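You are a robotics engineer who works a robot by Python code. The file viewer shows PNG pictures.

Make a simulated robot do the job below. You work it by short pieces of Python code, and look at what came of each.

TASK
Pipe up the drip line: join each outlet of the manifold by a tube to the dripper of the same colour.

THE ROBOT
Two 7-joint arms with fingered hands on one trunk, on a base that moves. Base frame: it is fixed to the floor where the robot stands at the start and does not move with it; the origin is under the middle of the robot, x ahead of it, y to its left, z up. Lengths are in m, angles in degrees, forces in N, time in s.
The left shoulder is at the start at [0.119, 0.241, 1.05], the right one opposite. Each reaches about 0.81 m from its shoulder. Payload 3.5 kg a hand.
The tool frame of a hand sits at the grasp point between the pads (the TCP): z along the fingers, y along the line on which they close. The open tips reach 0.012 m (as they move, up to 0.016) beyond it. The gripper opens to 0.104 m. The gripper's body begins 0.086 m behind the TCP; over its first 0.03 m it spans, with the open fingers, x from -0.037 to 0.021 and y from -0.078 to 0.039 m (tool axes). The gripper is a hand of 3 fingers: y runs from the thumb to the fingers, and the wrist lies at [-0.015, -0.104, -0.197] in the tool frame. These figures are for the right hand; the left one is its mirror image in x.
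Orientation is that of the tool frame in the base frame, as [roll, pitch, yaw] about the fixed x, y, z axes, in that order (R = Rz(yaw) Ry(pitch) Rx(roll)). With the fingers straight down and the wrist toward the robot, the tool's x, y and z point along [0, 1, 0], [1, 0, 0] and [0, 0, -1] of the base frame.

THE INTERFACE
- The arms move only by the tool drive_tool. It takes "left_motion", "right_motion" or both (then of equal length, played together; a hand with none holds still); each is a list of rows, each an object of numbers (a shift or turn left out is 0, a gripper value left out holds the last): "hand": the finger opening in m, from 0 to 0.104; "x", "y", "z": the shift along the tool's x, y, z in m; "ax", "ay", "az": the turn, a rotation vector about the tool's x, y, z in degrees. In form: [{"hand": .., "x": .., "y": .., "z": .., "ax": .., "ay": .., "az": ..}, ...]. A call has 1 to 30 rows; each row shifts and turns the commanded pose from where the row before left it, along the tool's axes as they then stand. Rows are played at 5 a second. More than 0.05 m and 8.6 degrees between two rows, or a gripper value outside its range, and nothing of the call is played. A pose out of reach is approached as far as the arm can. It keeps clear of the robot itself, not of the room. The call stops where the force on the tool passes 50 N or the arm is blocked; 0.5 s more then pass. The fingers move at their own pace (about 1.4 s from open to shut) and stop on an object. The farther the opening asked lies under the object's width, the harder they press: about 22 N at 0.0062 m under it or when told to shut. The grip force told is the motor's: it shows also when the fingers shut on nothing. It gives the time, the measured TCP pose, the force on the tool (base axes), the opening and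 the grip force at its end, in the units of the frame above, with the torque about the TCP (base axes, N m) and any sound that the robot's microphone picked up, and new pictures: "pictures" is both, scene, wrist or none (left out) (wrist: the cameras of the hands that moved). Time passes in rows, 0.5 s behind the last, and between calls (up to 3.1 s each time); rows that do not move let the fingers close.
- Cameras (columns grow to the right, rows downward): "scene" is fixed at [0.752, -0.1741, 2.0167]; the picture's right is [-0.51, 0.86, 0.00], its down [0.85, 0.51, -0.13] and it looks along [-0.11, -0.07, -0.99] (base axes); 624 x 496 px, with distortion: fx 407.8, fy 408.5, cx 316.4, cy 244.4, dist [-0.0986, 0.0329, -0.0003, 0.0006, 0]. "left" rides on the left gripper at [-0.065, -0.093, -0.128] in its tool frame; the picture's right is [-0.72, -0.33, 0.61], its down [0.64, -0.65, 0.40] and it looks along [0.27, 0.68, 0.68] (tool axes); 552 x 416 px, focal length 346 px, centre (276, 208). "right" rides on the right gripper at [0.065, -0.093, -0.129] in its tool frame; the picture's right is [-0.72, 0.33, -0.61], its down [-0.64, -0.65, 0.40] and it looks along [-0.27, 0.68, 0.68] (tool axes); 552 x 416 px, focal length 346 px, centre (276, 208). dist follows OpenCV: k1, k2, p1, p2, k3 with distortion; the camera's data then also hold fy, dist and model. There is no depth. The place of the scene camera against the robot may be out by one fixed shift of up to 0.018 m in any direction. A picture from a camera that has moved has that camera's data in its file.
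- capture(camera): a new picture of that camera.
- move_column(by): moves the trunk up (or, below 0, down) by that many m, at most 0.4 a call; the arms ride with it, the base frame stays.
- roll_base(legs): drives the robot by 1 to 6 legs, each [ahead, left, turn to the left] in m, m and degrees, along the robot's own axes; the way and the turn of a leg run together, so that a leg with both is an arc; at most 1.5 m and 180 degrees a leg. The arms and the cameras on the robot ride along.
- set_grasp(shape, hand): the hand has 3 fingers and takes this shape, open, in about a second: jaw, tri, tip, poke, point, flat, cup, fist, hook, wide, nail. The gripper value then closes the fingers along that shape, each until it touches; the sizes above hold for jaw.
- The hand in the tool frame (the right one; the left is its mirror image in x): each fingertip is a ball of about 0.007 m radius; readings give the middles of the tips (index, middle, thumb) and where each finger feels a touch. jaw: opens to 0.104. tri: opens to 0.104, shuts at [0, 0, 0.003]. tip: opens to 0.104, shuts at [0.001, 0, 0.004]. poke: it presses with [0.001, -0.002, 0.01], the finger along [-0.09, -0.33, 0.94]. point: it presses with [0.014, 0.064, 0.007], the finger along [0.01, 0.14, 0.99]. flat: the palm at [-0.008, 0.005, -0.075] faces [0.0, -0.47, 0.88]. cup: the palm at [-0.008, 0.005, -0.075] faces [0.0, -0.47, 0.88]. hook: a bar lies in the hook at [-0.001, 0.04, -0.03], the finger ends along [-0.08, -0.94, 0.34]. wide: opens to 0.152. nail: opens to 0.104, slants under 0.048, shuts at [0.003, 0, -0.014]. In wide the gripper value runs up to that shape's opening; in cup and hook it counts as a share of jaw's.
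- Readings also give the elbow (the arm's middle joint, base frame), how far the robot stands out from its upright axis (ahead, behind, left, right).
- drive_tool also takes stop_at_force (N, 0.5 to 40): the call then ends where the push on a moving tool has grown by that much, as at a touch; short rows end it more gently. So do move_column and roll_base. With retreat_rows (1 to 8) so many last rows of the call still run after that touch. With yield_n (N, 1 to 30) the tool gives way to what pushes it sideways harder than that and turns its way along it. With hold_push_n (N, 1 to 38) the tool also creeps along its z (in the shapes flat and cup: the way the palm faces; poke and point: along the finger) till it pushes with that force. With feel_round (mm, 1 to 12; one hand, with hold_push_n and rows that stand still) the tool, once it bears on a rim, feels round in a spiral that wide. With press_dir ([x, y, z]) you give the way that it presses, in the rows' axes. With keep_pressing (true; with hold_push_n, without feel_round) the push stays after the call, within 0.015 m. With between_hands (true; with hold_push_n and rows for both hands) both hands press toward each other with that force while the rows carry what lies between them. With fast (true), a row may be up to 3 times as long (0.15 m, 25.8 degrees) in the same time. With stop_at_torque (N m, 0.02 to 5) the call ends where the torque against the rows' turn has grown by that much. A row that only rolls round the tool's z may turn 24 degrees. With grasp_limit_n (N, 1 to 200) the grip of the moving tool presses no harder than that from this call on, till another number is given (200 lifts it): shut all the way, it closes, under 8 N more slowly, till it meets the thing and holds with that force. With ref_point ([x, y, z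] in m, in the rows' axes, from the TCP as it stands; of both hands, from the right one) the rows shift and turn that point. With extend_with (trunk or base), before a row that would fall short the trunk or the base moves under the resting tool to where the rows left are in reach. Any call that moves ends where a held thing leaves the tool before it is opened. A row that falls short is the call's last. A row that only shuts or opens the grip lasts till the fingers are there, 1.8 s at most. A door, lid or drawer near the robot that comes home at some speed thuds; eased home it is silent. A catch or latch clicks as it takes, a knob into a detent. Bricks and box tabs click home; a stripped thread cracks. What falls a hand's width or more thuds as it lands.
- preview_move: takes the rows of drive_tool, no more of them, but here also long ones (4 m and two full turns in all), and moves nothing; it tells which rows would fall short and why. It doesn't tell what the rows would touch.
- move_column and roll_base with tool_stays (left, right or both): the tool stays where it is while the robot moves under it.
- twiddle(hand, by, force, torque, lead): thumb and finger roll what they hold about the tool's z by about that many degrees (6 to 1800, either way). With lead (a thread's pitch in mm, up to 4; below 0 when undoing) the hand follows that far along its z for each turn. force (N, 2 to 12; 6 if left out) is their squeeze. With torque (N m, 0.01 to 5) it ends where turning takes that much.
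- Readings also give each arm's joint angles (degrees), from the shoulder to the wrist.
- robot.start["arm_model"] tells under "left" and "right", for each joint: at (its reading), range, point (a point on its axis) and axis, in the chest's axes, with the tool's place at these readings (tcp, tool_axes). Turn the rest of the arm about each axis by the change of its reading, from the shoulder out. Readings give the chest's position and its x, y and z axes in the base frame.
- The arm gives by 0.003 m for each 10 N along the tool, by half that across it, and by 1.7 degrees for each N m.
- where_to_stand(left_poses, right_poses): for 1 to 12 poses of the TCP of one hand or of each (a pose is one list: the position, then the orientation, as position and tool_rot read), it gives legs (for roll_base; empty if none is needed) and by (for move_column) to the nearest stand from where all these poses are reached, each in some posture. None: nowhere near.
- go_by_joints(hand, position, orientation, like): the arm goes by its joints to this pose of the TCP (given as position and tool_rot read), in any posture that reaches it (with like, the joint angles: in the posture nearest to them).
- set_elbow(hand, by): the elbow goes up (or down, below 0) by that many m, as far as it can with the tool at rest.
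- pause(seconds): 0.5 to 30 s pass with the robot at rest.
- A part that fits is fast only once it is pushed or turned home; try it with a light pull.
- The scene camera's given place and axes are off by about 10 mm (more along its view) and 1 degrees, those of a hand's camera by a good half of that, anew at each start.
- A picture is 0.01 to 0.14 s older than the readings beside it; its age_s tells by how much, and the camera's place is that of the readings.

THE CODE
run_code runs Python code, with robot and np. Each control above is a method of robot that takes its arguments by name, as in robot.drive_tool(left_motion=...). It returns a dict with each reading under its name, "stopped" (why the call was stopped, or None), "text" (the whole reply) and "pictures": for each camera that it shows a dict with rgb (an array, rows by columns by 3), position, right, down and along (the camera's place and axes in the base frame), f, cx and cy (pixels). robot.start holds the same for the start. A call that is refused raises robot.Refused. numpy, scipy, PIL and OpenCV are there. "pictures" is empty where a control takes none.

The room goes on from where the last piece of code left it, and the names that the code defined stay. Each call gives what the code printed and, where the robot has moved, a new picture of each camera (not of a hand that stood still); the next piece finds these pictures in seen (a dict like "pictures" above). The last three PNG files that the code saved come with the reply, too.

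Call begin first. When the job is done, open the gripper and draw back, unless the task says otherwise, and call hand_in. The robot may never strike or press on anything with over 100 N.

Request:
begin()

```text
The code runs in /workdir/runs/start0.
t: 0.0
left_position: [0.5001, 0.0019, 1.1565]
left_tool_rot: [-179.9, -0.1, 90.0]
left_wrist_force: [0.3, 0.7, -0.3]
left_wrist_torque: [0.03, 0.0, 0.03]
left_gripper_width: 0.1039
left_grasp_force: 0.1
left_shape: jaw
left_fingertips: [[-0.0064, 0.058, 0.0027], [0.0113, 0.0587, 0.0039], [0.0001, -0.0591, 0.0018]]
left_joint angles: [133.7, 6.9, -62.3, 84.6, 77.0, -115.2, 72.5]
left_elbow: [0.3849, 0.2505, 1.2014]
right_position: [0.3685, -0.4612, 1.0746]
right_tool_rot: [-179.9, 0.1, 90.1]
right_wrist_force: [-0.2, -1.0, -1.5]
right_wrist_torque: [0.01, 0.01, 0.03]
right_gripper_width: 0.1034
right_grasp_force: 0.0
right_shape: jaw
right_fingertips: [[0.0065, 0.0583, 0.0036], [-0.0109, 0.0592, 0.0037], [0.0007, -0.059, 0.0018]]
right_joint angles: [15.3, 82.1, 60.9, 116.8, 94.8, -113.1, 21.6]
right_elbow: [0.1322, -0.542, 1.0355]
trunk travel left (down, up): [-0.15, 0.604]
robot x, y, heading: [-0.0032, -0.0005, 0.3]
stands out: [0.577, 0.24, 0.32, 0.604]
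chest position: [0.0992, -0.0003, 1.056]
chest axes: [[0.9606, 0.0, -0.2779], [0.0, 1.0, 0.0], [0.2779, 0.0, 0.9606]]
at 0 s; pictures: scene, right, left
```

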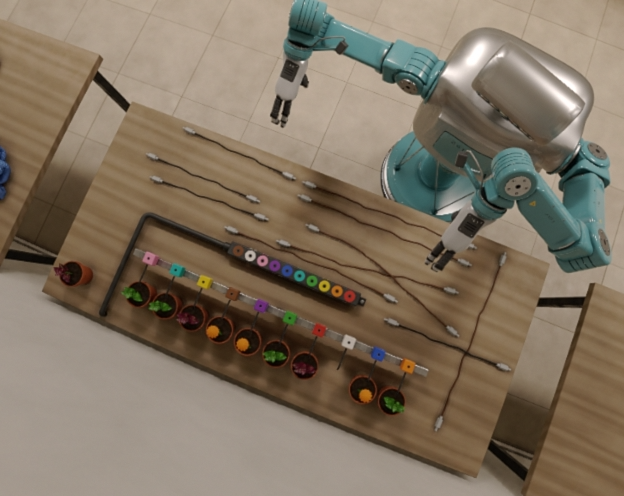

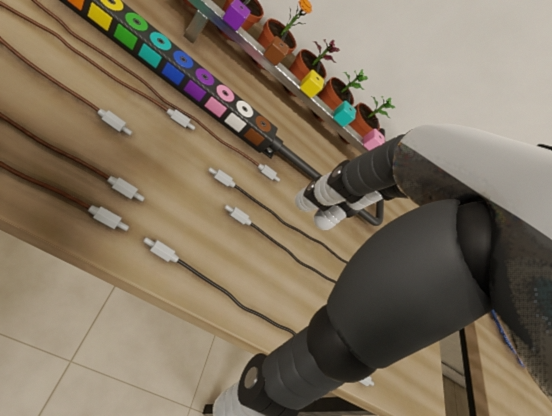

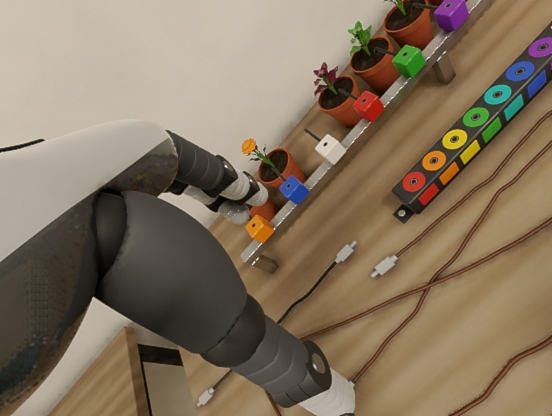

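```python
from PIL import Image
import cv2, json
print(robot.start.keys())
for k,v in robot.start['pictures'].items():
    print(k,{a:(b if a!='rgb' else b.shape) for a,b in v.items()})
print(robot.start['arm_model'])
def save(img,name,scale=1,crop=None):
    if crop is not None:
        img=img[crop[1]:crop[3],crop[0]:crop[2]]
    if scale!=1:
        img=cv2.resize(img,None,fx=scale,fy=scale,interpolation=cv2.INTER_CUBIC)
    Image.fromarray(img).save(name)
P=robot.start['pictures']
save(P['scene']['rgb'],'a.png',3,(30,90,560,480))
save(P['left']['rgb'],'b.png',2.5)
save(P['right']['rgb'],'c.png',2.5)
```

```text
dict_keys(['stopped', 'text', 't', 'left_position', 'left_tool_rot', 'left_wrist_force', 'left_wrist_torque', 'left_gripper_width', 'left_grasp_force', 'left_shape', 'left_fingertips', 'left_joint angles', 'left_elbow', 'right_position', 'right_tool_rot', 'right_wrist_force', 'right_wrist_torque', 'right_gripper_width', 'right_grasp_force', 'right_shape', 'right_fingertips', 'right_joint angles', 'right_elbow', 'trunk travel left (down, up)', 'robot x, y, heading', 'stands out', 'chest position', 'chest axes', 'pictures', 'arm_model'])
scene {'position': array([ 0.752 , -0.1741,  2.0167]), 'right': array([-0.5105,  0.8599,  0.    ]), 'down': array([ 0.8529,  0.5063, -0.1275]), 'along': array([-0.1096, -0.0651, -0.9918]), 'f': 407.8, 'cx': 316.4, 'cy': 244.4, 'fy': 408.5, 'dist': array([-0.0986,  0.0329, -0.0003,  0.0006,  0.    ]), 'model': 'radial', 'age_s': 0.043, 'rgb': (496, 624, 3)}
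right {'position': array([ 0.2753, -0.395 ,  1.2024]), 'right': array([ 0.3264, -0.7182,  0.6145]), 'down': array([-0.653 , -0.6414, -0.4028]), 'along': array([ 0.6834, -0.2698, -0.6784]), 'f': 346.0, 'cx': 276.0, 'cy': 208.0, 'age_s': 0.039, 'rgb': (416, 552, 3)}
left {'position': array([ 0.4084, -0.0645,  1.2849]), 'right': array([-0.3256, -0.7201, -0.6127]), 'down': array([-0.6533,  0.6399, -0.4048]), 'along': array([ 0.6836,  0.2685, -0.6787]), 'f': 346.0, 'cx': 276.0, 'cy': 208.0, 'age_s': 0.02, 'rgb': (416, 552, 3)}
{'left': {'at': [133.72, 6.89, -62.27, 84.61, 76.99, -115.17, 72.52], 'range': [[-66.0, 170.0], [-23.0, 147.0], [-147.0, 147.0], [2.0, 144.0], [-164.0, 164.0], [-115.0, 115.0], [-172.0, 172.0]], 'point': [[0.02, 0.1735, 0.0], [0.02, 0.2405, 0.0], [0.0849, 0.2514, 0.0621], [0.2294, 0.2514, 0.2187], [0.2348, 0.1803, 0.2793], [0.2014, 0.0168, 0.3687], [0.2455, 0.0169, 0.3357]], 'axis': [[0.0, -1.0, 0.0], [-0.6911, 0.0, 0.7227], [-0.7175, -0.1199, -0.6861], [0.6521, -0.462, -0.6012], [0.1764, 0.8636, -0.4723], [-0.5716, -0.3008, -0.7634], [-0.8003, -0.001, 0.5996]], 'slides': [False, False, False, False, False, False, False], 'tcp': [0.3567, 0.0019, 0.2083], 'tool_axes': [[-0.001, 1.0, 0.0003], [0.9605, 0.0009, 0.2783], [0.2783, 0.0006, -0.9605]]}, 'right': {'at': [15.26, 82.14, 60.93, 116.76, 94.79, -113.13, 21.55], 'range': [[-66.0, 170.0], [-23.0, 147.0], [-147.0, 147.0], [2.0, 144.0], [-164.0, 164.0], [-115.0, 115.0], [-172.0, 172.0]], 'point': [[0.02, -0.1735, 0.0], [0.02, -0.2405, 0.0], [0.0233, -0.3302, -0.0119], [0.0378, -0.5427, -0.0121], [0.0595, -0.5395, 0.0789], [0.0972, -0.4752, 0.2529], [0.1412, -0.4753, 0.2199]], 'axis': [[0.0, -1.0, 0.0], [-0.9647, 0.0, -0.2633], [0.036, -0.9906, -0.132], [-0.9699, -0.0665, 0.2343], [0.1988, 0.3392, 0.9195],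 [0.2211, -0.9295, 0.2951], [0.7999, -0.0002, -0.6001]], 'slides': [False, False, False, False, False, False, False], 'tcp': [0.2523, -0.4603, 0.0924], 'tool_axes': [[-0.0007, 1.0, -0.0013], [0.9607, 0.001, 0.2777], [0.2777, -0.0011, -0.9607]]}}
at 0 s; pictures: a.png, b.png, c.png
```

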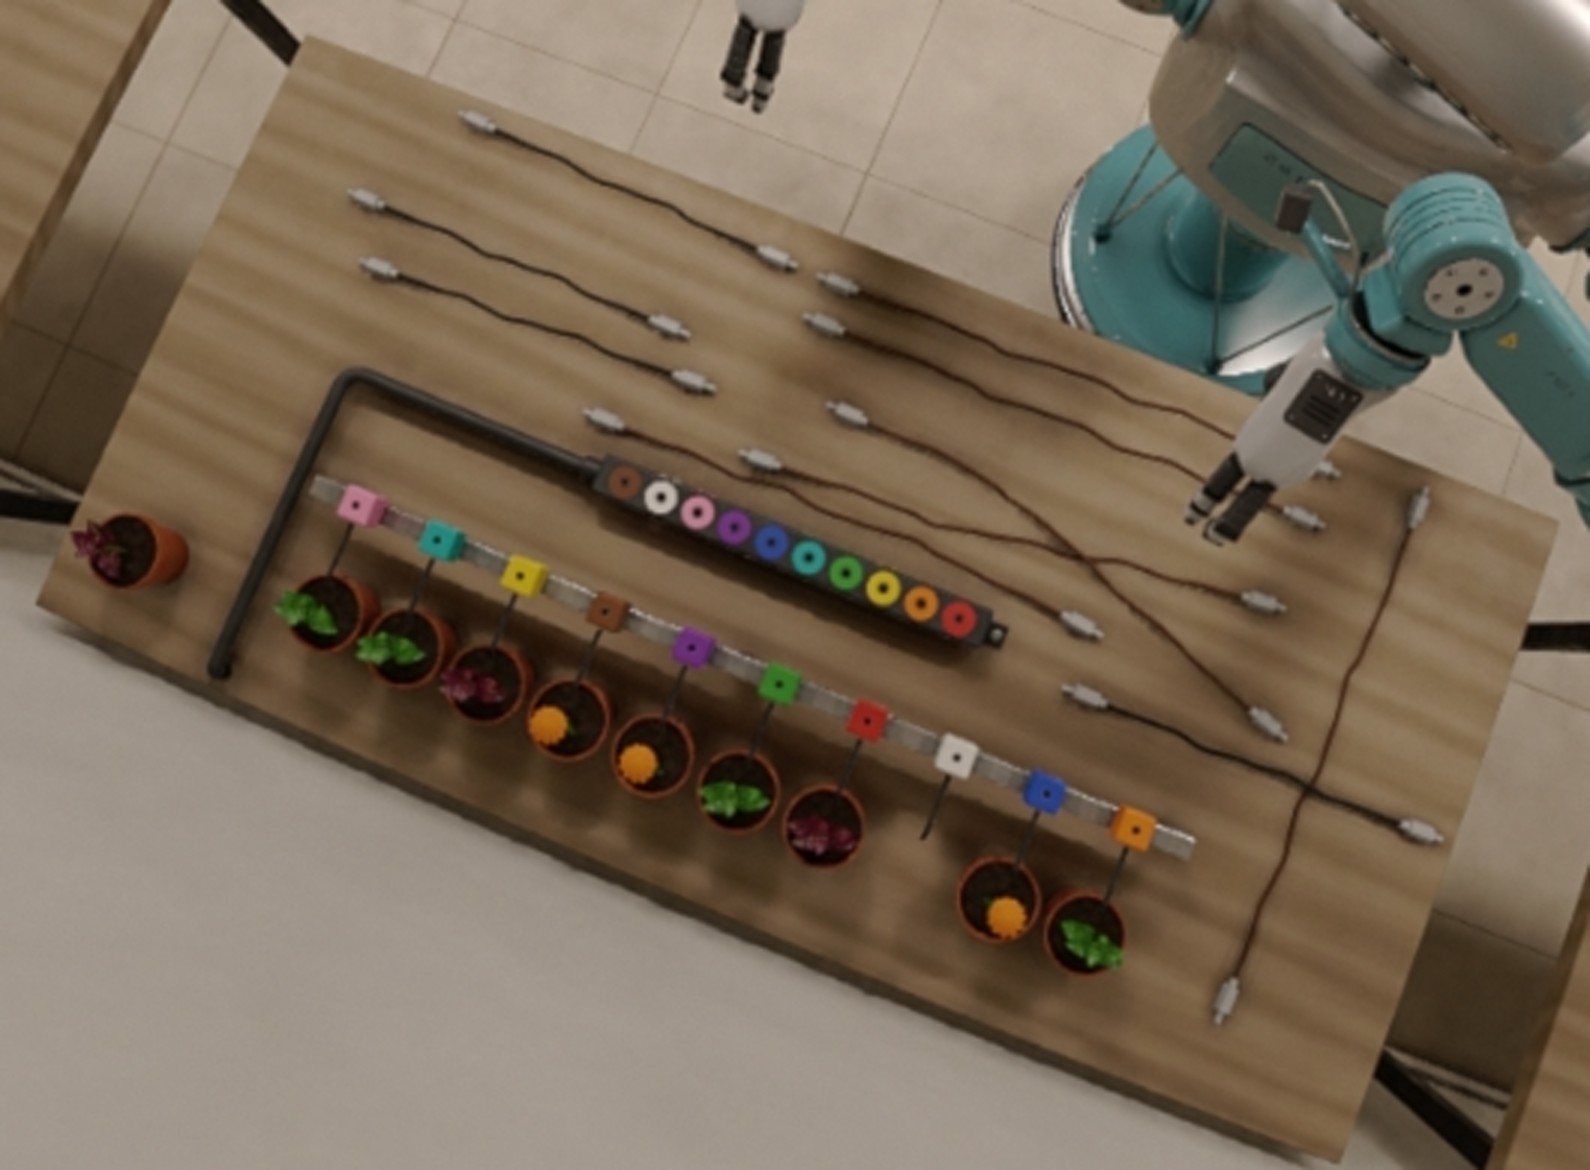

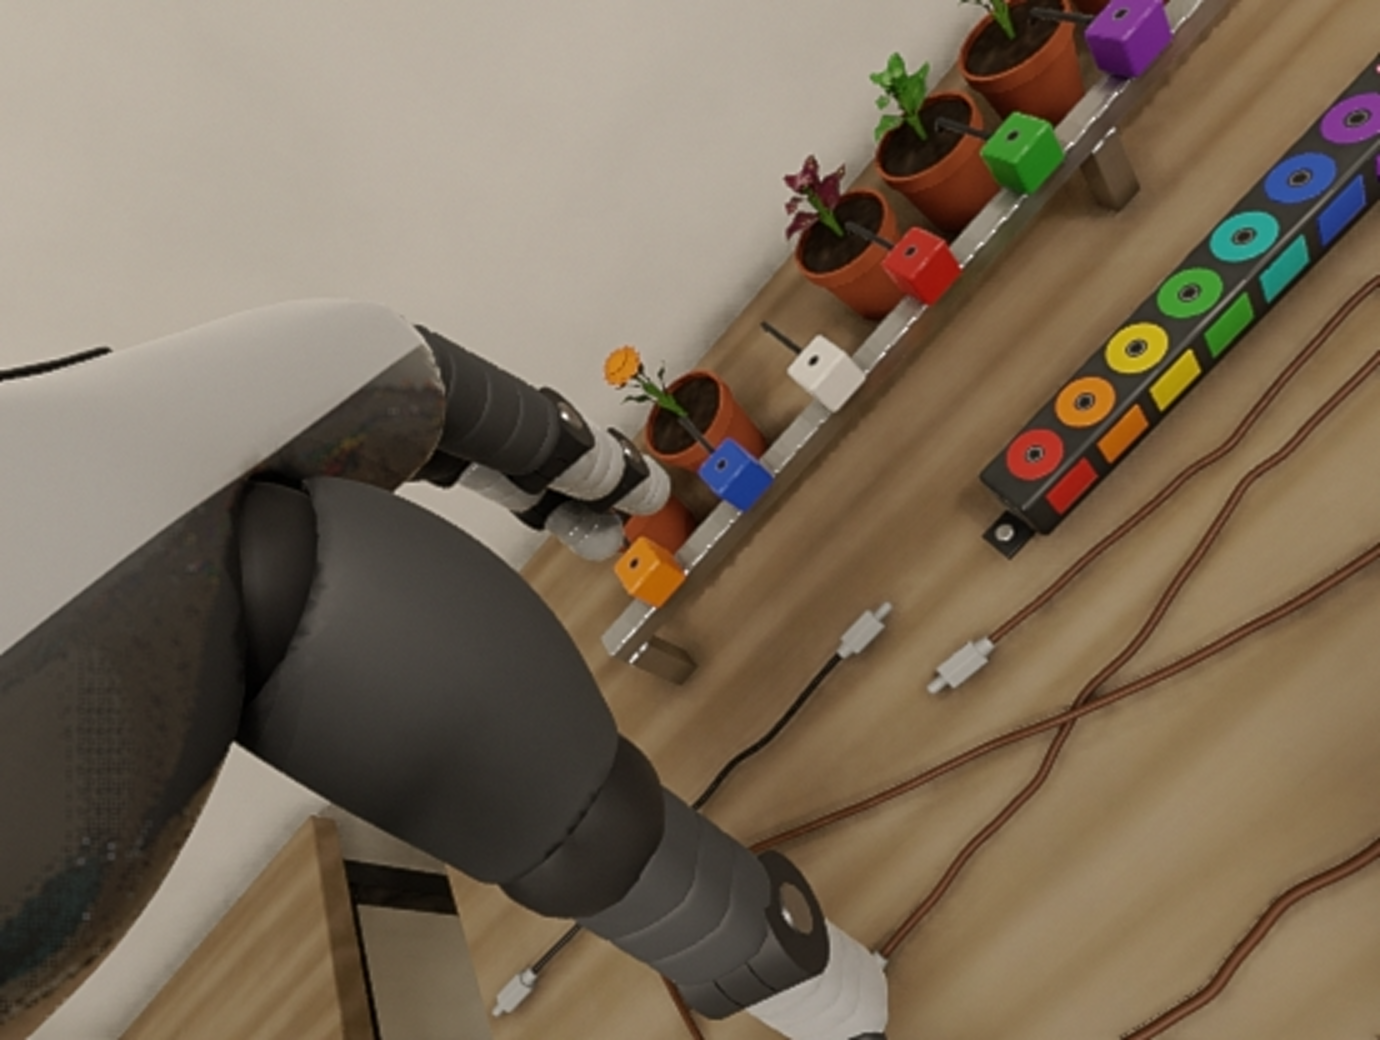

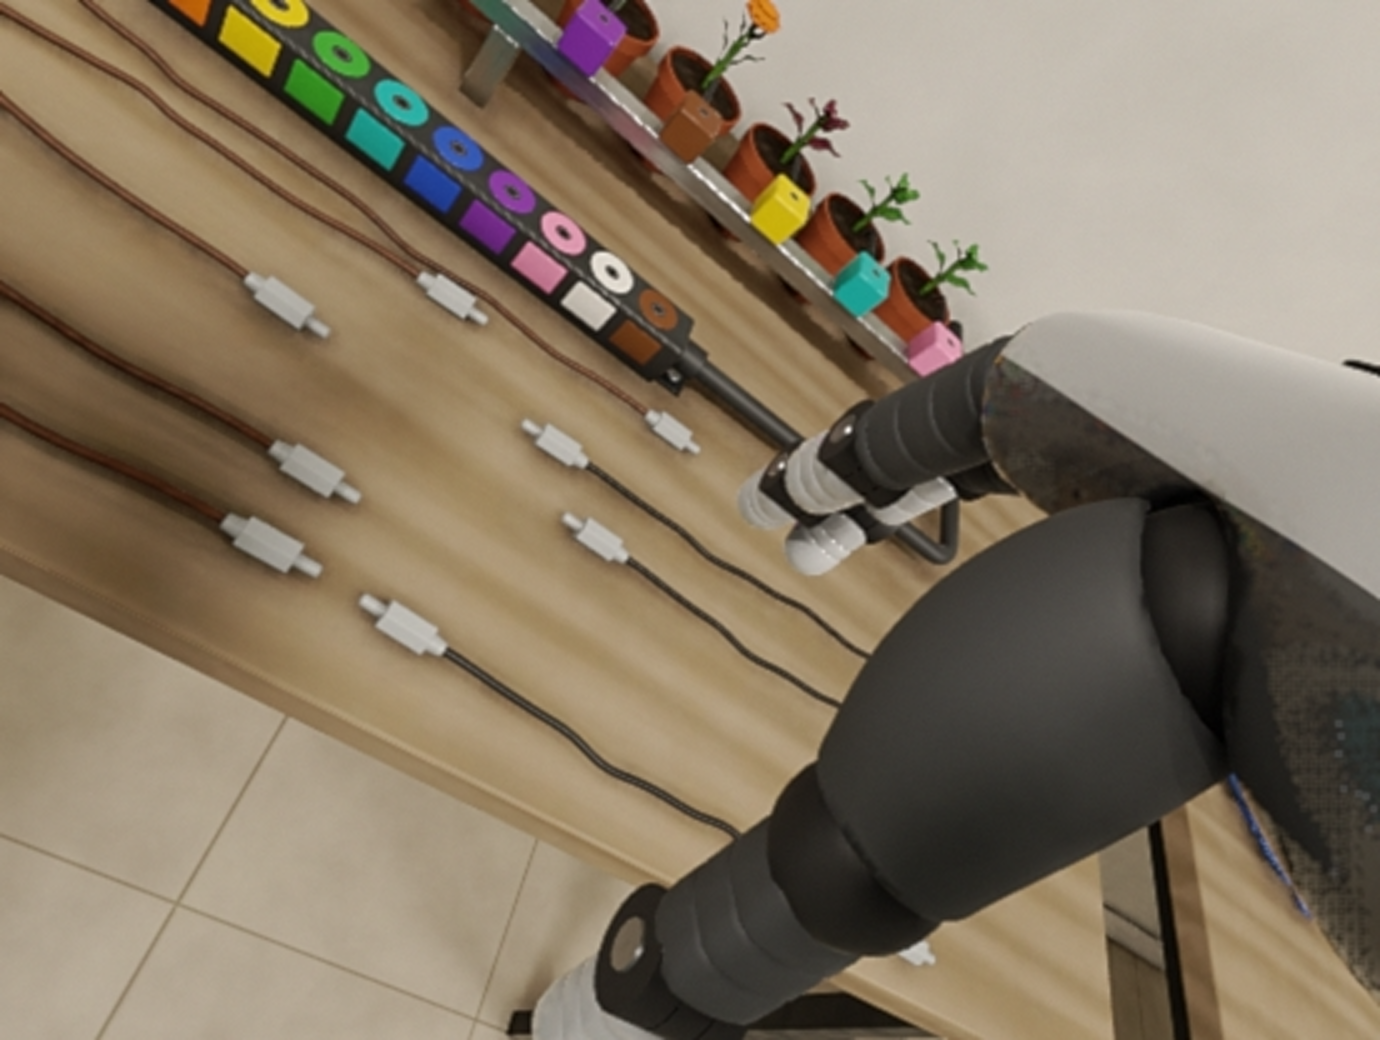

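```python
from scipy.spatial.transform import Rotation as Rot
np.set_printoptions(precision=4,suppress=True,linewidth=160)
def camR(c): return np.stack([c['right'],c['down'],c['along']],1)
def ray(c,u,v):
    fy=c.get('fy',c['f'])
    if 'dist' in c:
        K=np.array([[c['f'],0,c['cx']],[0,fy,c['cy']],[0,0,1]])
        p=cv2.undistortPoints(np.array([[[u,v]]],float),K,np.array(c['dist'],float))[0,0]
    else: p=[(u-c['cx'])/c['f'],(v-c['cy'])/fy]
    d=camR(c)@np.array([p[0],p[1],1.0]); return np.array(c['position'],float),d/np.linalg.norm(d)
def proj(c,X):
    X=np.atleast_2d(X); q=(X-c['position'])@camR(c)
    x=q[:,0]/q[:,2]; y=q[:,1]/q[:,2]
    if 'dist' in c:
        k1,k2,p1,p2,k3=c['dist']; r2=x*x+y*y; s=1+k1*r2+k2*r2*r2+k3*r2**3
        x,y=x*s+2*p1*x*y+p2*(r2+2*x*x), y*s+p1*(r2+2*y*y)+2*p2*x*y
    return np.stack([c['cx']+c['f']*x,c['cy']+c.get('fy',c['f'])*y],1).squeeze()
def onz(c,u,v,z):
    o,d=ray(c,u,v); return o+d*(z-o[2])/d[2]
def tri(obs):
    A=np.zeros((3,3));b=np.zeros(3);rs=[]
    for c,u,v in obs:
        o,d=ray(c,u,v); M=np.eye(3)-np.outer(d,d); A+=M;b+=M@o; rs.append((o,M))
    X=np.linalg.solve(A,b); return X,[round(float(np.linalg.norm(M@(X-o))),4) for o,M in rs]
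S=P['scene'];L=P['left'];Rr=P['right']
sa=lambda x,y:(S,(x+.5)/3-.5+30,(y+.5)/3-.5+90)
lb=lambda x,y:(L,(x+.5)/2.5-.5,(y+.5)/2.5-.5)
rc=lambda x,y:(Rr,(x+.5)/2.5-.5,(y+.5)/2.5-.5)
print('out green',tri([sa(846,573),lb(1190,292),rc(341,53)]),tri([lb(1190,292),rc(341,53)]))
print('out teal',tri([sa(808,557),lb(1244,236),rc(402,103)]),tri([lb(1244,236),rc(402,103)]))
print('out blue',tri([sa(771,542),lb(1300,178),rc(459,148)]),tri([lb(1300,178),rc(459,148)]))
print('out purple',tri([sa(734,527),lb(1357,118),rc(512,191)]),tri([lb(1357,118),rc(512,191)]))
print('out red',tri([sa(958,619),lb(1035,454)]))
print('out brown',tri([sa(624,482),rc(659,309)]))
print('dr purple',tri([sa(691,647),lb(1121,14),rc(606,18)]),tri([lb(1121,14),rc(606,18)]))
print('dr orange',tri([sa(1136,830),lb(637,563)]))
print('dr white',tri([sa(956,757),lb(814,361)]))
print('dr pink',tri([sa(355,505),rc(945,339)]))
print('plug',tri([sa(1081,625),lb(962,665)]),tri([sa(1085,697),lb(864,631)]),tri([sa(847,414),rc(285,303)]),tri([sa(776,257),rc(403,627)]))
```

```text
out green (array([ 0.7204, -0.2117,  0.8529]), [0.0028, 0.0005, 0.0023]) (array([ 0.7222, -0.2131,  0.8514]), [0.0006, 0.0006])
out teal (array([ 0.7263, -0.2503,  0.8527]), [0.0027, 0.0005, 0.0028]) (array([ 0.7295, -0.2518,  0.85  ]), [0.0007, 0.0007])
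out blue (array([ 0.732 , -0.2883,  0.8533]), [0.003, 0.0004, 0.0031]) (array([ 0.7354, -0.2902,  0.8505]), [0.0007, 0.0007])
out purple (array([ 0.7378, -0.3261,  0.8537]), [0.0031, 0.0008, 0.003]) (array([ 0.7415, -0.3284,  0.8506]), [0.0004, 0.0004])
out red (array([ 0.7027, -0.0965,  0.8513]), [0.0009, 0.0009])
out brown (array([ 0.7544, -0.4408,  0.8542]), [0.0041, 0.0041])
dr purple (array([ 0.8505, -0.2941,  0.9197]), [0.0027, 0.0022, 0.0042]) (array([ 0.8588, -0.2961,  0.9152]), [0.0017, 0.0017])
dr orange (array([0.7863, 0.1299, 0.9135]), [0.0006, 0.0006])
dr white (array([ 0.8115, -0.0397,  0.9172]), [0.0006, 0.0006])
dr pink (array([ 0.8989, -0.6276,  0.9205]), [0.0029, 0.0029])
plug (array([0.6452, 0.012 , 0.815 ]), [0.0016, 0.0016]) (array([0.7037, 0.0504, 0.8142]), [0.0013, 0.0013]) (array([ 0.5837, -0.2915,  0.8174]), [0.0019, 0.0019]) (array([ 0.4807, -0.4378,  0.8139]), [0.0029, 0.0029])
at 0 s; pictures: none, as the robot has not moved
```

```python
cols=['red','orange','yellow','green','teal','blue','purple','pink','white','brown']
opx=[(958,619),(921,604),(883,588),(846,573),(808,557),(771,542),(734,527),(697,512),(660,497),(624,482)]
dpx=dict(pink=(355,505),teal=(437,540),yellow=(520,576),brown=(605,611),purple=(691,647),green=(779,684),red=(867,721),white=(956,757),blue=(1046,793),orange=(1136,830))
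O0={k:onz(*sa(*p),0.851) for k,p in zip(cols,opx)}
D0={k:onz(*sa(*p),0.915) for k,p in dpx.items()}
for k in cols: print(k,O0[k],D0[k],round(np.linalg.norm(O0[k]-D0[k]),3))
tubes={'k1':[(476,123),(560,160),(600,181),(670,205),(710,232),(776,257)],
'k2':[(366,199),(440,226),(480,252),(560,277),(600,300),(668,326)],
'k3':[(379,268),(460,293),(505,318),(575,336),(620,358),(692,381)],
'b1':[(838,284),(940,320),(1000,352),(1090,375),(1130,397),(1185,412),(1230,437),(1320,467)],
'b2':[(824,324),(930,361),(990,395),(1075,420),(1120,449),(1170,462),(1200,478),(1302,517)],
'b3':[(847,414),(940,452),(1020,503),(1090,567),(1160,622),(1200,667),(1267,722)],
'b4':[(761,461),(860,492),(930,524),(1020,540),(1090,557),(1140,561),(1190,583),(1262,602)],
'b5':[(604,420),(690,450),(740,478),(785,487),(840,519),(910,541),(980,582),(1081,625)],
'k4':[(1085,697),(1170,730),(1220,757),(1310,789),(1420,831)],
'b6':[(1419,508),(1395,585),(1375,640),(1350,675),(1325,760),(1297,810),(1285,870),(1255,925),(1227,1001)]}
for k,t in tubes.items():
    X=np.array([onz(*sa(*p),0.812) for p in t]); print(k,X[0],X[-1],round(np.linalg.norm(np.diff(X,axis=0),axis=1).sum(),3))
for p in [(305,38),(1557,522),(1337,1160),(38,603)]: print(onz(*sa(*p),0.805))
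def ortho(c,z,x0=0.3,x1=1.1,y0=-1.0,y1=0.55,res=0.001):
    xs=np.arange(x1,x0,-res); ys=np.arange(y1,y0,-res)
    X,Y=np.meshgrid(xs,ys,indexing='ij')
    pts=np.stack([X.ravel(),Y.ravel(),np.full(X.size,z)],1)
    uv=proj(c,pts).reshape(X.shape+(2,)).astype(np.float32)
    dep=((pts-c['position'])@c['along']).reshape(X.shape)
    uv[dep<0.01]=-10
    im=cv2.remap(c['rgb'],uv[...,0],uv[...,1],cv2.INTER_CUBIC)
    return im
def grid(im,x1,y1,res,step=0.1):
    im=im.copy(); H,W=im.shape[:2]
    for x in np.arange(np.floor(x1/step+1e-9)*step,x1-H*res,-step):
        r=int(round((x1-x)/res)); cv2.line(im,(0,r),(12,r),(255,255,0),1); cv2.putText(im,'%.2f'%x,(14,r+4),0,0.4,(255,255,0),1)
        for y in np.arange(np.floor(y1/step+1e-9)*step,y1-W*res,-step):
            cc=int(round((y1-y)/res)); cv2.drawMarker(im,(cc,r),(255,255,0),cv2.MARKER_CROSS,5,1)
    for y in np.arange(np.floor(y1/step+1e-9)*step,y1-W*res,-step):
        cc=int(round((y1-y)/res)); cv2.putText(im,'%.2f'%y,(cc-15,12),0,0.4,(255,255,0),1)
    return im
save(grid(ortho(S,0.812),1.1,0.55,0.001),'a.png')
```

```text
red [ 0.7028 -0.0956  0.851 ] [ 0.8246 -0.1241  0.915 ] 0.14
orange [ 0.7085 -0.1329  0.851 ] [0.7861 0.1301 0.915 ] 0.282
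yellow [ 0.7139 -0.1716  0.851 ] [ 0.8751 -0.4593  0.915 ] 0.336
green [ 0.7196 -0.2091  0.851 ] [ 0.8367 -0.208   0.915 ] 0.133
teal [ 0.725 -0.248  0.851] [ 0.8872 -0.5428  0.915 ] 0.343
blue [ 0.7309 -0.2857  0.851 ] [0.7983 0.0446 0.915 ] 0.343
purple [ 0.7367 -0.3235  0.851 ] [ 0.8491 -0.2926  0.915 ] 0.133
pink [ 0.7426 -0.3615  0.851 ] [ 0.9    -0.6267  0.915 ] 0.315
white [ 0.7486 -0.3997  0.851 ] [ 0.8115 -0.0401  0.915 ] 0.371
brown [ 0.7541 -0.4374  0.851 ] [ 0.8618 -0.376   0.915 ] 0.139
k1 [ 0.515  -0.7834  0.812 ] [ 0.4801 -0.4353  0.812 ] 0.351
k2 [ 0.6428 -0.8387  0.812 ] [ 0.5972 -0.4922  0.812 ] 0.351
k3 [ 0.6973 -0.7845  0.812 ] [ 0.6328 -0.4413  0.812 ] 0.351
b1 [ 0.4722 -0.3664  0.812 ] [0.3853 0.1459 0.812 ] 0.522
b2 [ 0.5151 -0.3573  0.812 ] [0.4392 0.1537 0.812 ] 0.519
b3 [ 0.5822 -0.2903  0.812 ] [0.6341 0.2197 0.812 ] 0.518
b4 [ 0.6665 -0.3396  0.812 ] [0.534  0.1588 0.812 ] 0.519
b5 [ 0.7116 -0.4967  0.812 ] [0.6449 0.0141 0.812 ] 0.518
k4 [0.7035 0.0521 0.812 ] [0.6502 0.4045 0.812 ] 0.357
b6 [0.3697 0.2537 0.812 ] [0.8864 0.3166 0.812 ] 0.524
[ 0.5261 -1.0059  0.805 ]
[0.3057 0.3893 0.805 ]
[0.966  0.4896 0.805 ]
[ 1.173  -0.9069  0.805 ]
at 0 s; pictures: a.png
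```

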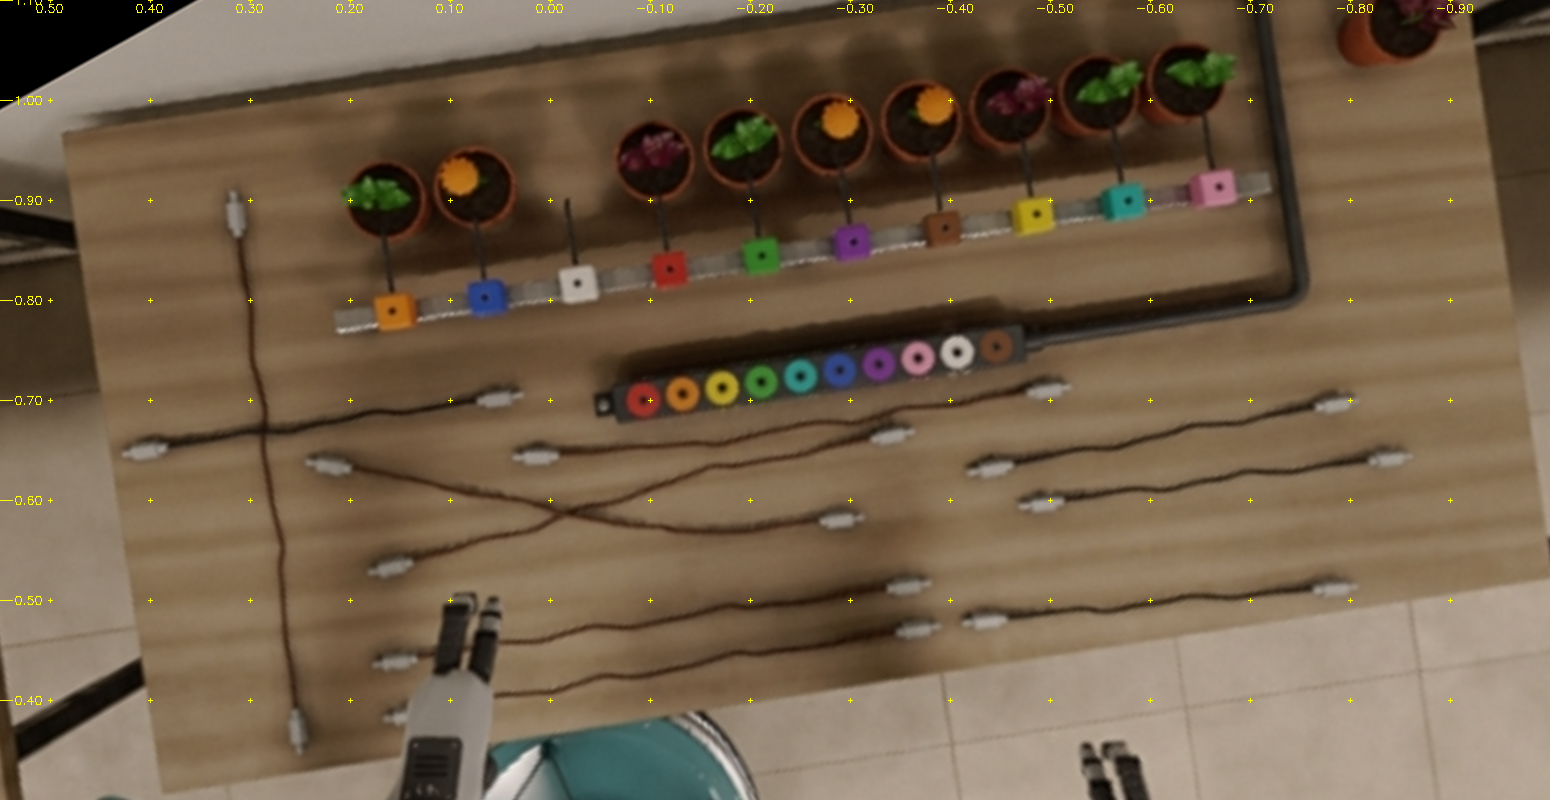

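```python
import time
from scipy.optimize import least_squares
from scipy.spatial.transform import Slerp
AM=robot.start['arm_model']
ST={'r':robot.start}
LOG=[]
def upd(r):
    if 'left_position' in r: ST['r']=r
    if r.get('stopped'): print('STOPPED:',r['stopped'])
    return r
def eul(e): return Rot.from_euler('xyz',e,degrees=True).as_matrix()
def toeul(R): return Rot.from_matrix(R).as_euler('xyz',degrees=True)
def pose(h,r=None):
    r=r or ST['r']; return np.array(r[h+'_position'],float),eul(r[h+'_tool_rot'])
def joints(h): return np.array(ST['r'][h+'_joint angles'],float)
def chest(r=None):
    r=r or ST['r']; return np.array(r['chest position'],float),np.array(r['chest axes'],float).T
def rv(a,deg): return Rot.from_rotvec(np.array(a,float)/np.linalg.norm(a)*np.radians(deg)).as_matrix()
_AM={h:dict(at=np.array(AM[h]['at']),pt=np.array(AM[h]['point']),ax=np.array(AM[h]['axis'])/np.linalg.norm(AM[h]['axis'],axis=1)[:,None],
     tcp=np.array(AM[h]['tcp']),R=Rot.from_matrix(np.array(AM[h]['tool_axes']).T).as_matrix(),rng=np.array(AM[h]['range'])) for h in AM}
def _rod(a,t):
    K=np.array([[0,-a[2],a[1]],[a[2],0,-a[0]],[-a[1],a[0],0]]); return np.eye(3)+np.sin(t)*K+(1-np.cos(t))*K@K
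def fk(h,q,ch=None,full=False):
    m=_AM[h]; cp,cR=ch or chest(); R=cR.copy(); t=cp.copy(); pts=[];axs=[]
    for i in range(7):
        pts.append(R@m['pt'][i]+t); axs.append(R@m['ax'][i])
        Ri=_rod(m['ax'][i],np.radians(q[i]-m['at'][i]))
        t=t+R@(m['pt'][i]-Ri@m['pt'][i]); R=R@Ri
    p=R@m['tcp']+t; Rt=R@m['R']
    return (p,Rt,np.array(pts),np.array(axs)) if full else (p,Rt)
def ik(h,p,R,q0,ch=None,iters=80,center=0.05):
    m=_AM[h]; lo,hi=m['rng'][:,0]+2,m['rng'][:,1]-2; q=np.clip(np.array(q0,float),lo,hi); mid=(lo+hi)/2; half=(hi-lo)/2
    for it in range(iters):
        pp,RR,pts,axs=fk(h,q,ch,True)
        e=np.r_[p-pp,0.2*Rot.from_matrix(R@RR.T).as_rotvec()]
        J=np.vstack([np.cross(axs,pp-pts).T,0.2*axs.T])
        Ji=J.T@np.linalg.inv(J@J.T+1e-4*np.eye(6))
        g=-((q-mid)/half)**5*(center if it<iters-8 else 0)*4
        dq=Ji@e+(np.eye(7)-Ji@J)@g
        mx=np.abs(dq).max()
        if mx>0.3: dq*=0.3/mx
        q=np.clip(q+np.degrees(dq),lo,hi)
    pp,RR=fk(h,q,ch)
    return q,np.linalg.norm(pp-p),np.degrees(np.linalg.norm(Rot.from_matrix(R@RR.T).as_rotvec()))
for h in ('left','right'): print(fk(h,joints(h))[0],pose(h)[0])
TH=np.radians(8.55)
XA=np.array([np.cos(TH),np.sin(TH),0]);YA=np.array([-np.sin(TH),np.cos(TH),0]);UP=np.array([0,0,1.])
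RT=np.stack([XA,YA,UP],1)
def W(x,y,z): return RT@np.array([x,y,z],float)
def Tt(p): return np.array(p)@RT
for k in cols: print(k,Tt(O0[k]),Tt(D0[k]))
def rows_to(p0,R0,p1,R1,n=None,step=0.035,astep=7.0,ease=True):
    ang=np.degrees(np.linalg.norm(Rot.from_matrix(R0.T@R1).as_rotvec())); d=np.linalg.norm(p1-p0)
    if n is None: n=nrows(p0,R0,p1,R1,step,astep)
    s=prof(n) if ease else np.linspace(0,1,n+1)
    w=Rot.from_matrix(R0.T@R1).as_rotvec()
    return [(p0+(p1-p0)*t,R0@Rot.from_rotvec(w*t).as_matrix()) for t in s[1:]]
def prof(n):
    v=np.ones(n)
    if n>=3: v[0]=v[-1]=0.5
    return np.r_[0,np.cumsum(v)/v.sum()]
def nrows(p0,R0,p1,R1,step=0.035,astep=7.0):
    ang=np.degrees(np.linalg.norm(Rot.from_matrix(R0.T@R1).as_rotvec())); d=np.linalg.norm(p1-p0)
    n=int(np.ceil(max(d/step,ang/astep,1e-6)))
    return n+1 if n>=2 else n
def torows(p,R,path,hand=None):
    out=[]
    for p1,R1 in path:
        d=R.T@(p1-p); a=np.degrees(Rot.from_matrix(R.T@R1).as_rotvec())
        r=dict(x=float(d[0]),y=float(d[1]),z=float(d[2]),ax=float(a[0]),ay=float(a[1]),az=float(a[2]))
        if hand is not None: r['hand']=float(hand)
        out.append(r); p,R=p1,R1
    return out
def mkpath(h,wps,step=0.035,astep=7.0):
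    p,R=pose(h); path=[]
    for p1,R1 in wps:
        p1=p if p1 is None else np.array(p1,float); R1=R if R1 is None else R1
        path+=rows_to(p,R,p1,R1,step=step,astep=astep); p,R=p1,R1
    return path
def go(h,wps,hand=None,step=0.035,astep=7.0,**kw):
    path=mkpath(h,wps,step,astep); p,R=pose(h); rows=torows(p,R,path,hand)
    for i in range(0,len(rows),30):
        r=upd(robot.drive_tool(**{h+'_motion':rows[i:i+30]},**kw))
        if r['stopped']: break
    pe,Re=pose(h); ep=np.linalg.norm(pe-path[-1][0]); ea=np.degrees(np.linalg.norm(Rot.from_matrix(Re.T@path[-1][1]).as_rotvec()))
    if ep>0.003 or ea>1.5: print('off target %.4f m %.1f deg'%(ep,ea))
    return r
def pv(h,wps):
    p,R=pose(h); path=[]
    pp,RR=p,R
    for p1,R1 in wps:
        p1=pp if p1 is None else np.array(p1,float); R1=RR if R1 is None else R1
        path+=rows_to(pp,RR,p1,R1,step=0.1,astep=25,ease=False); pp,RR=p1,R1
    return robot.preview_move(**{h+'_motion':torows(p,R,path)[:30]})
def st(h):
    r=ST['r']; p,R=pose(h)
    print(h,'T',Tt(p),'rot',r[h+'_tool_rot'],'F',r[h+'_wrist_force'],'w',r[h+'_gripper_width'],'g',r[h+'_grasp_force'],'q',r[h+'_joint angles'])
R0=RT@np.array([[0,1,0],[1,0,0],[0,0,-1.]]).T
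print(pv('right',[(W(0.45,-0.5,1.0),R0)]))
```

```text
[0.4998 0.0018 1.1567] [0.5001 0.0019 1.1565]
[ 0.3673 -0.4604  1.0746] [ 0.3685 -0.4612  1.0746]
red [ 0.6808 -0.199   0.851 ] [ 0.797  -0.2453  0.915 ]
orange [ 0.6809 -0.2368  0.851 ] [0.7967 0.0118 0.915 ]
yellow [ 0.6804 -0.2758  0.851 ] [ 0.7971 -0.5843  0.915 ]
green [ 0.6805 -0.3137  0.851 ] [ 0.7964 -0.3301  0.915 ]
teal [ 0.6801 -0.353   0.851 ] [ 0.7966 -0.6687  0.915 ]
blue [ 0.6803 -0.3911  0.851 ] [ 0.7961 -0.0745  0.915 ]
purple [ 0.6804 -0.4294  0.851 ] [ 0.7962 -0.4156  0.915 ]
pink [ 0.6806 -0.4679  0.851 ] [ 0.7969 -0.7536  0.915 ]
white [ 0.6808 -0.5066  0.851 ] [ 0.7966 -0.1603  0.915 ]
brown [ 0.6807 -0.5446  0.851 ] [ 0.7963 -0.4999  0.915 ]
{'stopped': None, 'text': 'every row is in reach\nright fingertips at the last pose, as now bent (base frame): [[0.575, -0.412, 0.997], [0.579, -0.429, 0.996], [0.461, -0.435, 0.998]]', 'every row is in reach': '', 'right fingertips at the last pose, as now bent (base frame)': [[0.575, -0.412, 0.997], [0.579, -0.429, 0.996], [0.461, -0.435, 0.998]], 'pictures': {}}
at 0 s; pictures: scene
```

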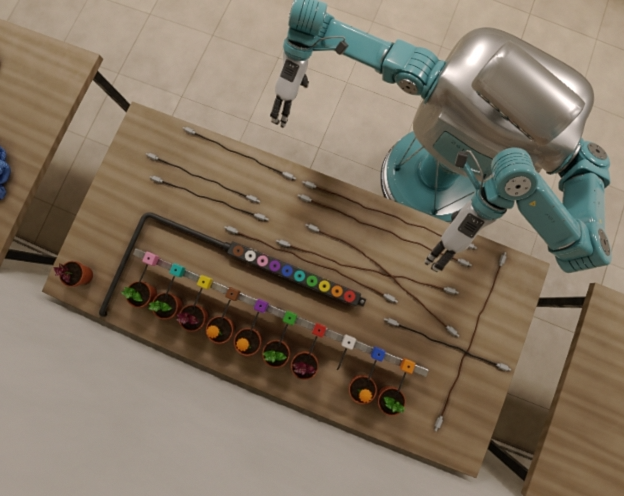

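```python
t0=time.time()
r=upd(robot.roll_base(legs=[[0,0,8.25],[0.0,-0.35,0]]))
print(r['text']); print(time.time()-t0)
```

```text
t: 3.1
left_position: [0.5452, -0.2742, 1.1565]
left_tool_rot: [179.9, 0.1, 98.3]
left_wrist_force: [0.3, -0.2, 0.2]
left_wrist_torque: [0.03, -0.01, -0.03]
left_gripper_width: 0.1039
left_grasp_force: 0.1
left_shape: jaw
left_fingertips: [[-0.0064, 0.058, 0.0027], [0.0113, 0.0587, 0.0039], [0.0001, -0.0591, 0.0018]]
left_joint angles: [133.7, 6.9, -62.3, 84.6, 77.0, -115.2, 72.5]
left_elbow: [0.3907, -0.0464, 1.2029]
right_position: [0.4813, -0.7506, 1.0737]
right_tool_rot: [179.9, 0.0, 98.4]
right_wrist_force: [0.2, 0.5, 0.1]
right_wrist_torque: [-0.02, 0.0, 0.02]
right_gripper_width: 0.1034
right_grasp_force: 0.1
right_shape: jaw
right_fingertips: [[0.0065, 0.0583, 0.0036], [-0.0109, 0.0592, 0.0037], [0.0007, -0.059, 0.0018]]
right_joint angles: [15.3, 82.1, 60.9, 116.8, 94.8, -113.1, 21.6]
right_elbow: [0.2614, -0.867, 1.0324]
trunk travel left (down, up): [-0.15, 0.604]
robot x, y, heading: [0.0519, -0.3503, 8.2]
stands out: [0.577, 0.24, 0.32, 0.605]
chest position: [0.1503, -0.3334, 1.0572]
chest axes: [[0.9505, 0.1392, -0.2779], [-0.1449, 0.9894, 0.0003], [0.275, 0.04, 0.9606]]
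3.262550115585327
at 3 s; pictures: scene, right, left
```

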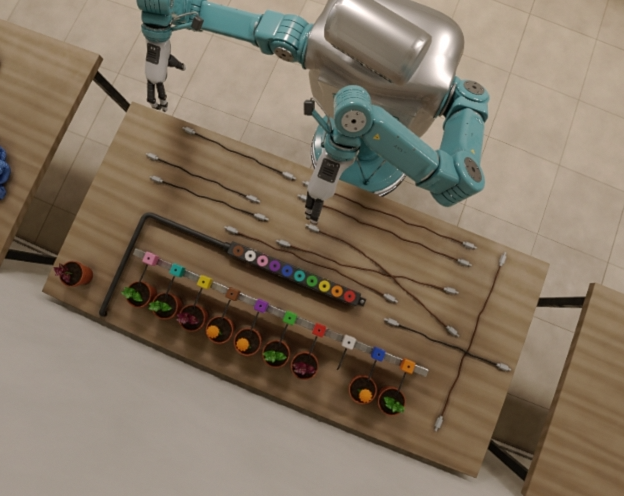

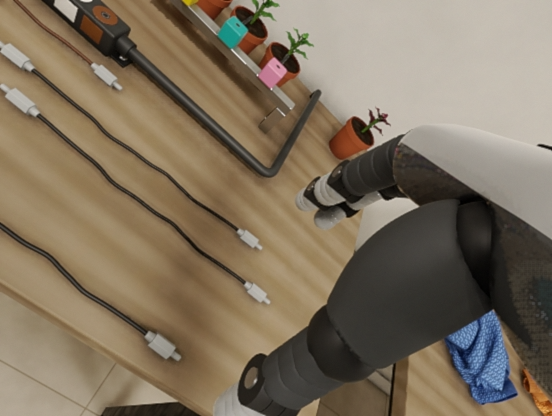

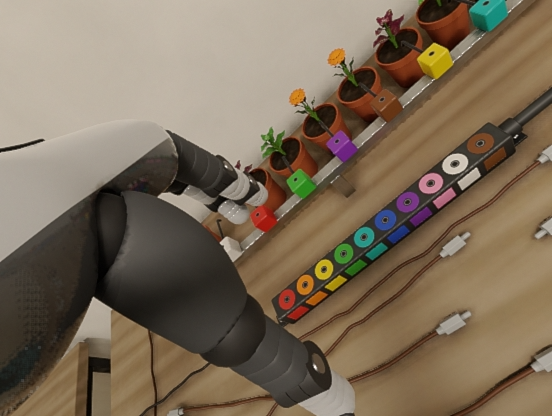

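```python
CH={}
CH[0]=chest()
r=upd(robot.move_column(by=0.08)); CH[0.08]=chest(); print(Tt(chest()[0]),Tt(chest()[1][:,0]),r['trunk travel left (down, up)'],r['stands out'])
r=upd(robot.move_column(by=0.08)); CH[0.16]=chest(); print(Tt(chest()[0]),Tt(chest()[1][:,0]),r['trunk travel left (down, up)'],r['stands out'])
st('left');st('right')
def Rt(yaw=0,phi=0,pitch=0):
    return rv(UP,yaw)@R0@rv([1,0,0],pitch)@rv([0,1,0],phi)
def margin(h,q):
    m=_AM[h]['rng']; return float(np.min(np.minimum(q-m[:,0],m[:,1]-q)))
seed=np.array([40,40,0,80,60,-50,0.])
for c in CH:
  print('col',c)
  for nm,p,R in [('pick',W(0.55,-0.55,0.815),Rt(0,-35)),('pickC',W(0.5,-0.35,0.815),Rt(0,-35)),('man B',W(0.68,-0.4,0.87),Rt(0,55)),('man AB',W(0.68,-0.4,0.87),Rt(-45,55)),('man A',W(0.68,-0.4,0.87),Rt(-80,55)),
             ('dr B',W(0.8,-0.45,0.935),Rt(0,55)),('dr AB',W(0.8,-0.45,0.935),Rt(-45,55)),('dr A',W(0.8,-0.45,0.935),Rt(-80,55))]:
    q,e,ea=ik('right',p,R,seed,CH[c]); print(nm,q.round(0),round(e,3),round(ea,1),Tt(fk('right',q,CH[c],True)[2][3]))
```

```text
[ 0.0683 -0.3526  1.1343] [ 0.9813 -0.0036 -0.1924] [-0.23, 0.524] [0.578, 0.24, 0.311, 0.605]
[ 0.0425 -0.3526  1.2145] [ 0.9927 -0.0037 -0.1209] [-0.31, 0.444] [0.577, 0.24, 0.307, 0.602]
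left T [ 0.4996 -0.3521  1.3154] rot [179.8, -0.3, 98.2] F [-0.2, 0.0, 0.6] w 0.1039 g 0.0 q [118.3, 1.9, -56.3, 72.8, 62.6, -115.2, 59.7]
right T [ 0.3668 -0.8139  1.2316] rot [179.9, -0.1, 98.4] F [-0.1, -0.3, 0.0] w 0.1034 g 0.1 q [33.2, 88.0, 22.6, 110.5, 92.4, -101.8, 20.2]
col 0
pick [  39.  -11.  -21.  114.  -44. -104.  -14.] 0.0 0.0 [ 0.2579 -0.5249  0.7919]
pickC [  45.  -21.  -47.   92.  -51. -113.   10.] 0.038 4.7 [ 0.2681 -0.4654  0.8216]
man B [ 63.  22. -33.  85.  60. -54.  49.] 0.0 0.0 [ 0.3423 -0.6908  0.874 ]
man AB [ 52.   6. -35. 104.  -9. -77. 102.] 0.0 0.0 [ 0.313  -0.6076  0.8208]
man A [ 56. -14. -38.  85. -45. -97. 124.] 0.0 0.0 [ 0.3188 -0.5037  0.8435]
dr B [ 94.   7. -22.  24.  72. -57.  11.] 0.0 0.0 [ 0.4166 -0.6199  1.0131]
dr AB [ 75.   8. -34.  74.   7. -65.  97.] 0.0 0.0 [ 0.3866 -0.6224  0.9158]
dr A [ 82.  -9. -37.  55. -25. -85. 128.] 0.0 0.0 [ 0.3957 -0.529   0.9501]
col 0.08
pick [ 34.  -2. -26. 101. -35. -96.   3.] 0.0 0.0 [ 0.2258 -0.5711  0.862 ]
pickC [  43.  -19.  -52.   79.  -37. -109.   27.] 0.0 0.0 [ 0.2508 -0.4748  0.9047]
man B [ 56.  16. -33.  67.  66. -45.  32.] 0.0 0.0 [ 0.3128 -0.6614  0.9402]
man AB [ 43.   5. -35.  89. -13. -61. 105.] 0.0 0.0 [ 0.2682 -0.6017  0.8878]
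man A [ 51. -13. -40.  68. -43. -86. 137.] 0.0 0.0 [ 0.2889 -0.51    0.9204]
dr B [ 82.   5. -26.  22.  77. -49.   4.] 0.039 0.9 [ 0.38   -0.6092  1.0549]
dr AB [ 68.   5. -34.  58.   3. -49.  98.] 0.0 0.0 [ 0.3522 -0.6031  0.9842]
dr A [ 80. -15. -36.  27. -31. -66. 140.] 0.0 0.0 [ 0.363  -0.4994  1.0477]
col 0.16
pick [ 34.   6. -38.  84. -26. -87.  22.] 0.0 0.0 [ 0.2186 -0.6099  0.9536]
pickC [ 50. -14. -69.  60. -13. -99.  49.] 0.0 0.0 [ 0.2636 -0.4949  1.009 ]
man B [ 56.   6. -27.  37.  80. -40.  -0.] 0.0 0.0 [ 0.306  -0.6109  1.0341]
man AB [ 39.   1. -33.  69. -21. -43. 110.] 0.0 0.0 [ 0.2404 -0.5811  0.9679]
man A [ 51. -16. -41.  42. -45. -71. 153.] 0.0 0.0 [ 0.274  -0.4918  1.0215]
dr B [ 70.   2. -28.  21.  82. -43.  -3.] 0.094 1.2 [ 0.3427 -0.5935  1.0992]
dr AB [ 69.  -6. -24.  22.  -8. -23.  97.] 0.0 0.0 [ 0.3384 -0.5532  1.0958]
dr A [ 68. -20.   7.  21. -75. -51. 143.] 0.048 0.9 [ 0.3253 -0.4945  1.1005]
at 6 s; pictures: scene, right, left
```

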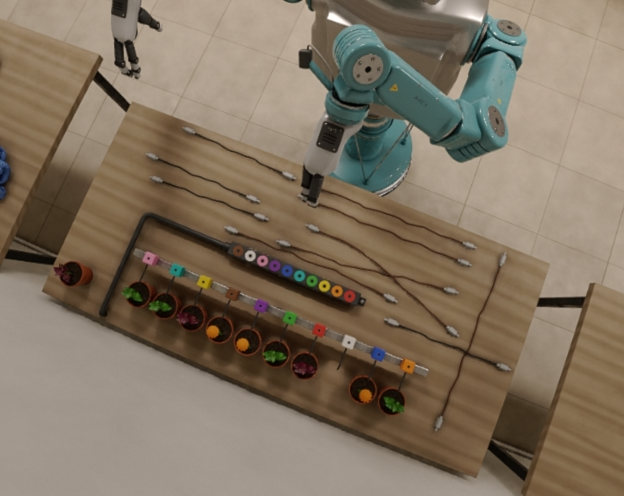

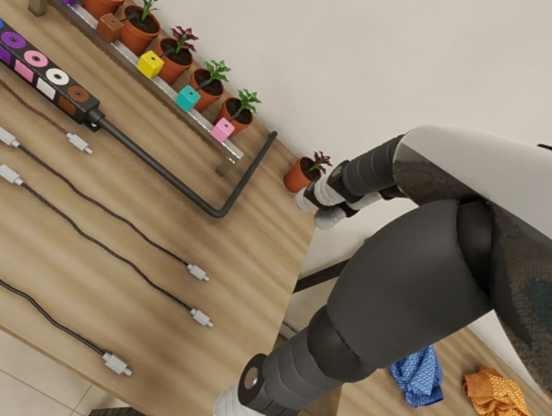

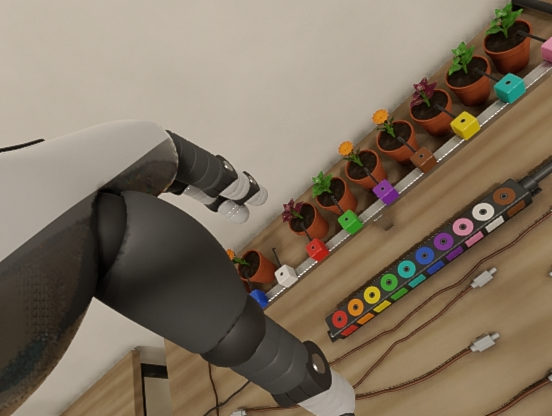

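```python
ims=[]
def grip(h,w,n=1,**kw):
    return upd(robot.drive_tool(**{h+'_motion':[{'hand':float(w)}]+[{}]*(n-1)},**kw))
def cap(c):
    r=robot.capture(camera=c); return r['pictures'][c]
for sh in ['tip','tri','jaw','nail']:
    upd(robot.set_grasp(shape=sh,hand='right'))
    for w in (0.04,0.026,0.014):
        r=grip('right',w,3); print(sh,w,r['right_gripper_width'],r['right_fingertips'])
    ims.append(cap('right')['rgb'])
save(np.vstack([np.hstack(ims[:2]),np.hstack(ims[2:])]),'a.png',1.4)
```

```text
tip 0.04 0.0414 [[0.0002, 0.0267, 0.0048], [-0.009, -0.0041, -0.047], [-0.0011, -0.0278, 0.0025]]
tip 0.026 0.0232 [[0.0007, 0.02, 0.0041], [-0.009, -0.0041, -0.047], [0.0007, -0.021, 0.0036]]
tip 0.014 0.0157 [[-0.0001, 0.0136, 0.0044], [-0.009, -0.0041, -0.047], [0.0001, -0.015, 0.003]]
tri 0.04 0.0406 [[0.0081, 0.0267, 0.0044], [-0.0074, 0.0275, 0.0039], [0.0003, -0.0267, 0.0029]]
tri 0.026 0.0254 [[0.0081, 0.0197, 0.0043], [-0.0081, 0.0204, 0.0038], [-0.0005, -0.0206, 0.0027]]
tri 0.014 0.0147 [[0.0077, 0.0127, 0.0024], [-0.0088, 0.0132, 0.0037], [0.0003, -0.0147, 0.0035]]
jaw 0.04 0.0401 [[0.0063, 0.0263, 0.004], [-0.0106, 0.0264, 0.0037], [0.0005, -0.0286, 0.0033]]
jaw 0.026 0.025 [[0.0064, 0.0197, 0.0033], [-0.0106, 0.0202, 0.0036], [-0.0002, -0.0201, 0.0026]]
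jaw 0.014 0.0126 [[0.0056, 0.0135, 0.0032], [-0.0123, 0.0131, 0.0039], [-0.0011, -0.0125, 0.0024]]
nail 0.04 0.0405 [[0.0003, 0.0272, -0.014], [-0.0096, -0.0037, -0.0467], [0.0014, -0.0266, -0.0155]]
nail 0.026 0.027 [[0.0027, 0.0217, -0.0143], [-0.0096, -0.0037, -0.0467], [0.0017, -0.0209, -0.0149]]
nail 0.014 0.0132 [[0.0031, 0.0146, -0.0128], [-0.0096, -0.0037, -0.0467], [0.0027, -0.014, -0.0147]]
at 29 s; pictures: scene, right, a.png
```

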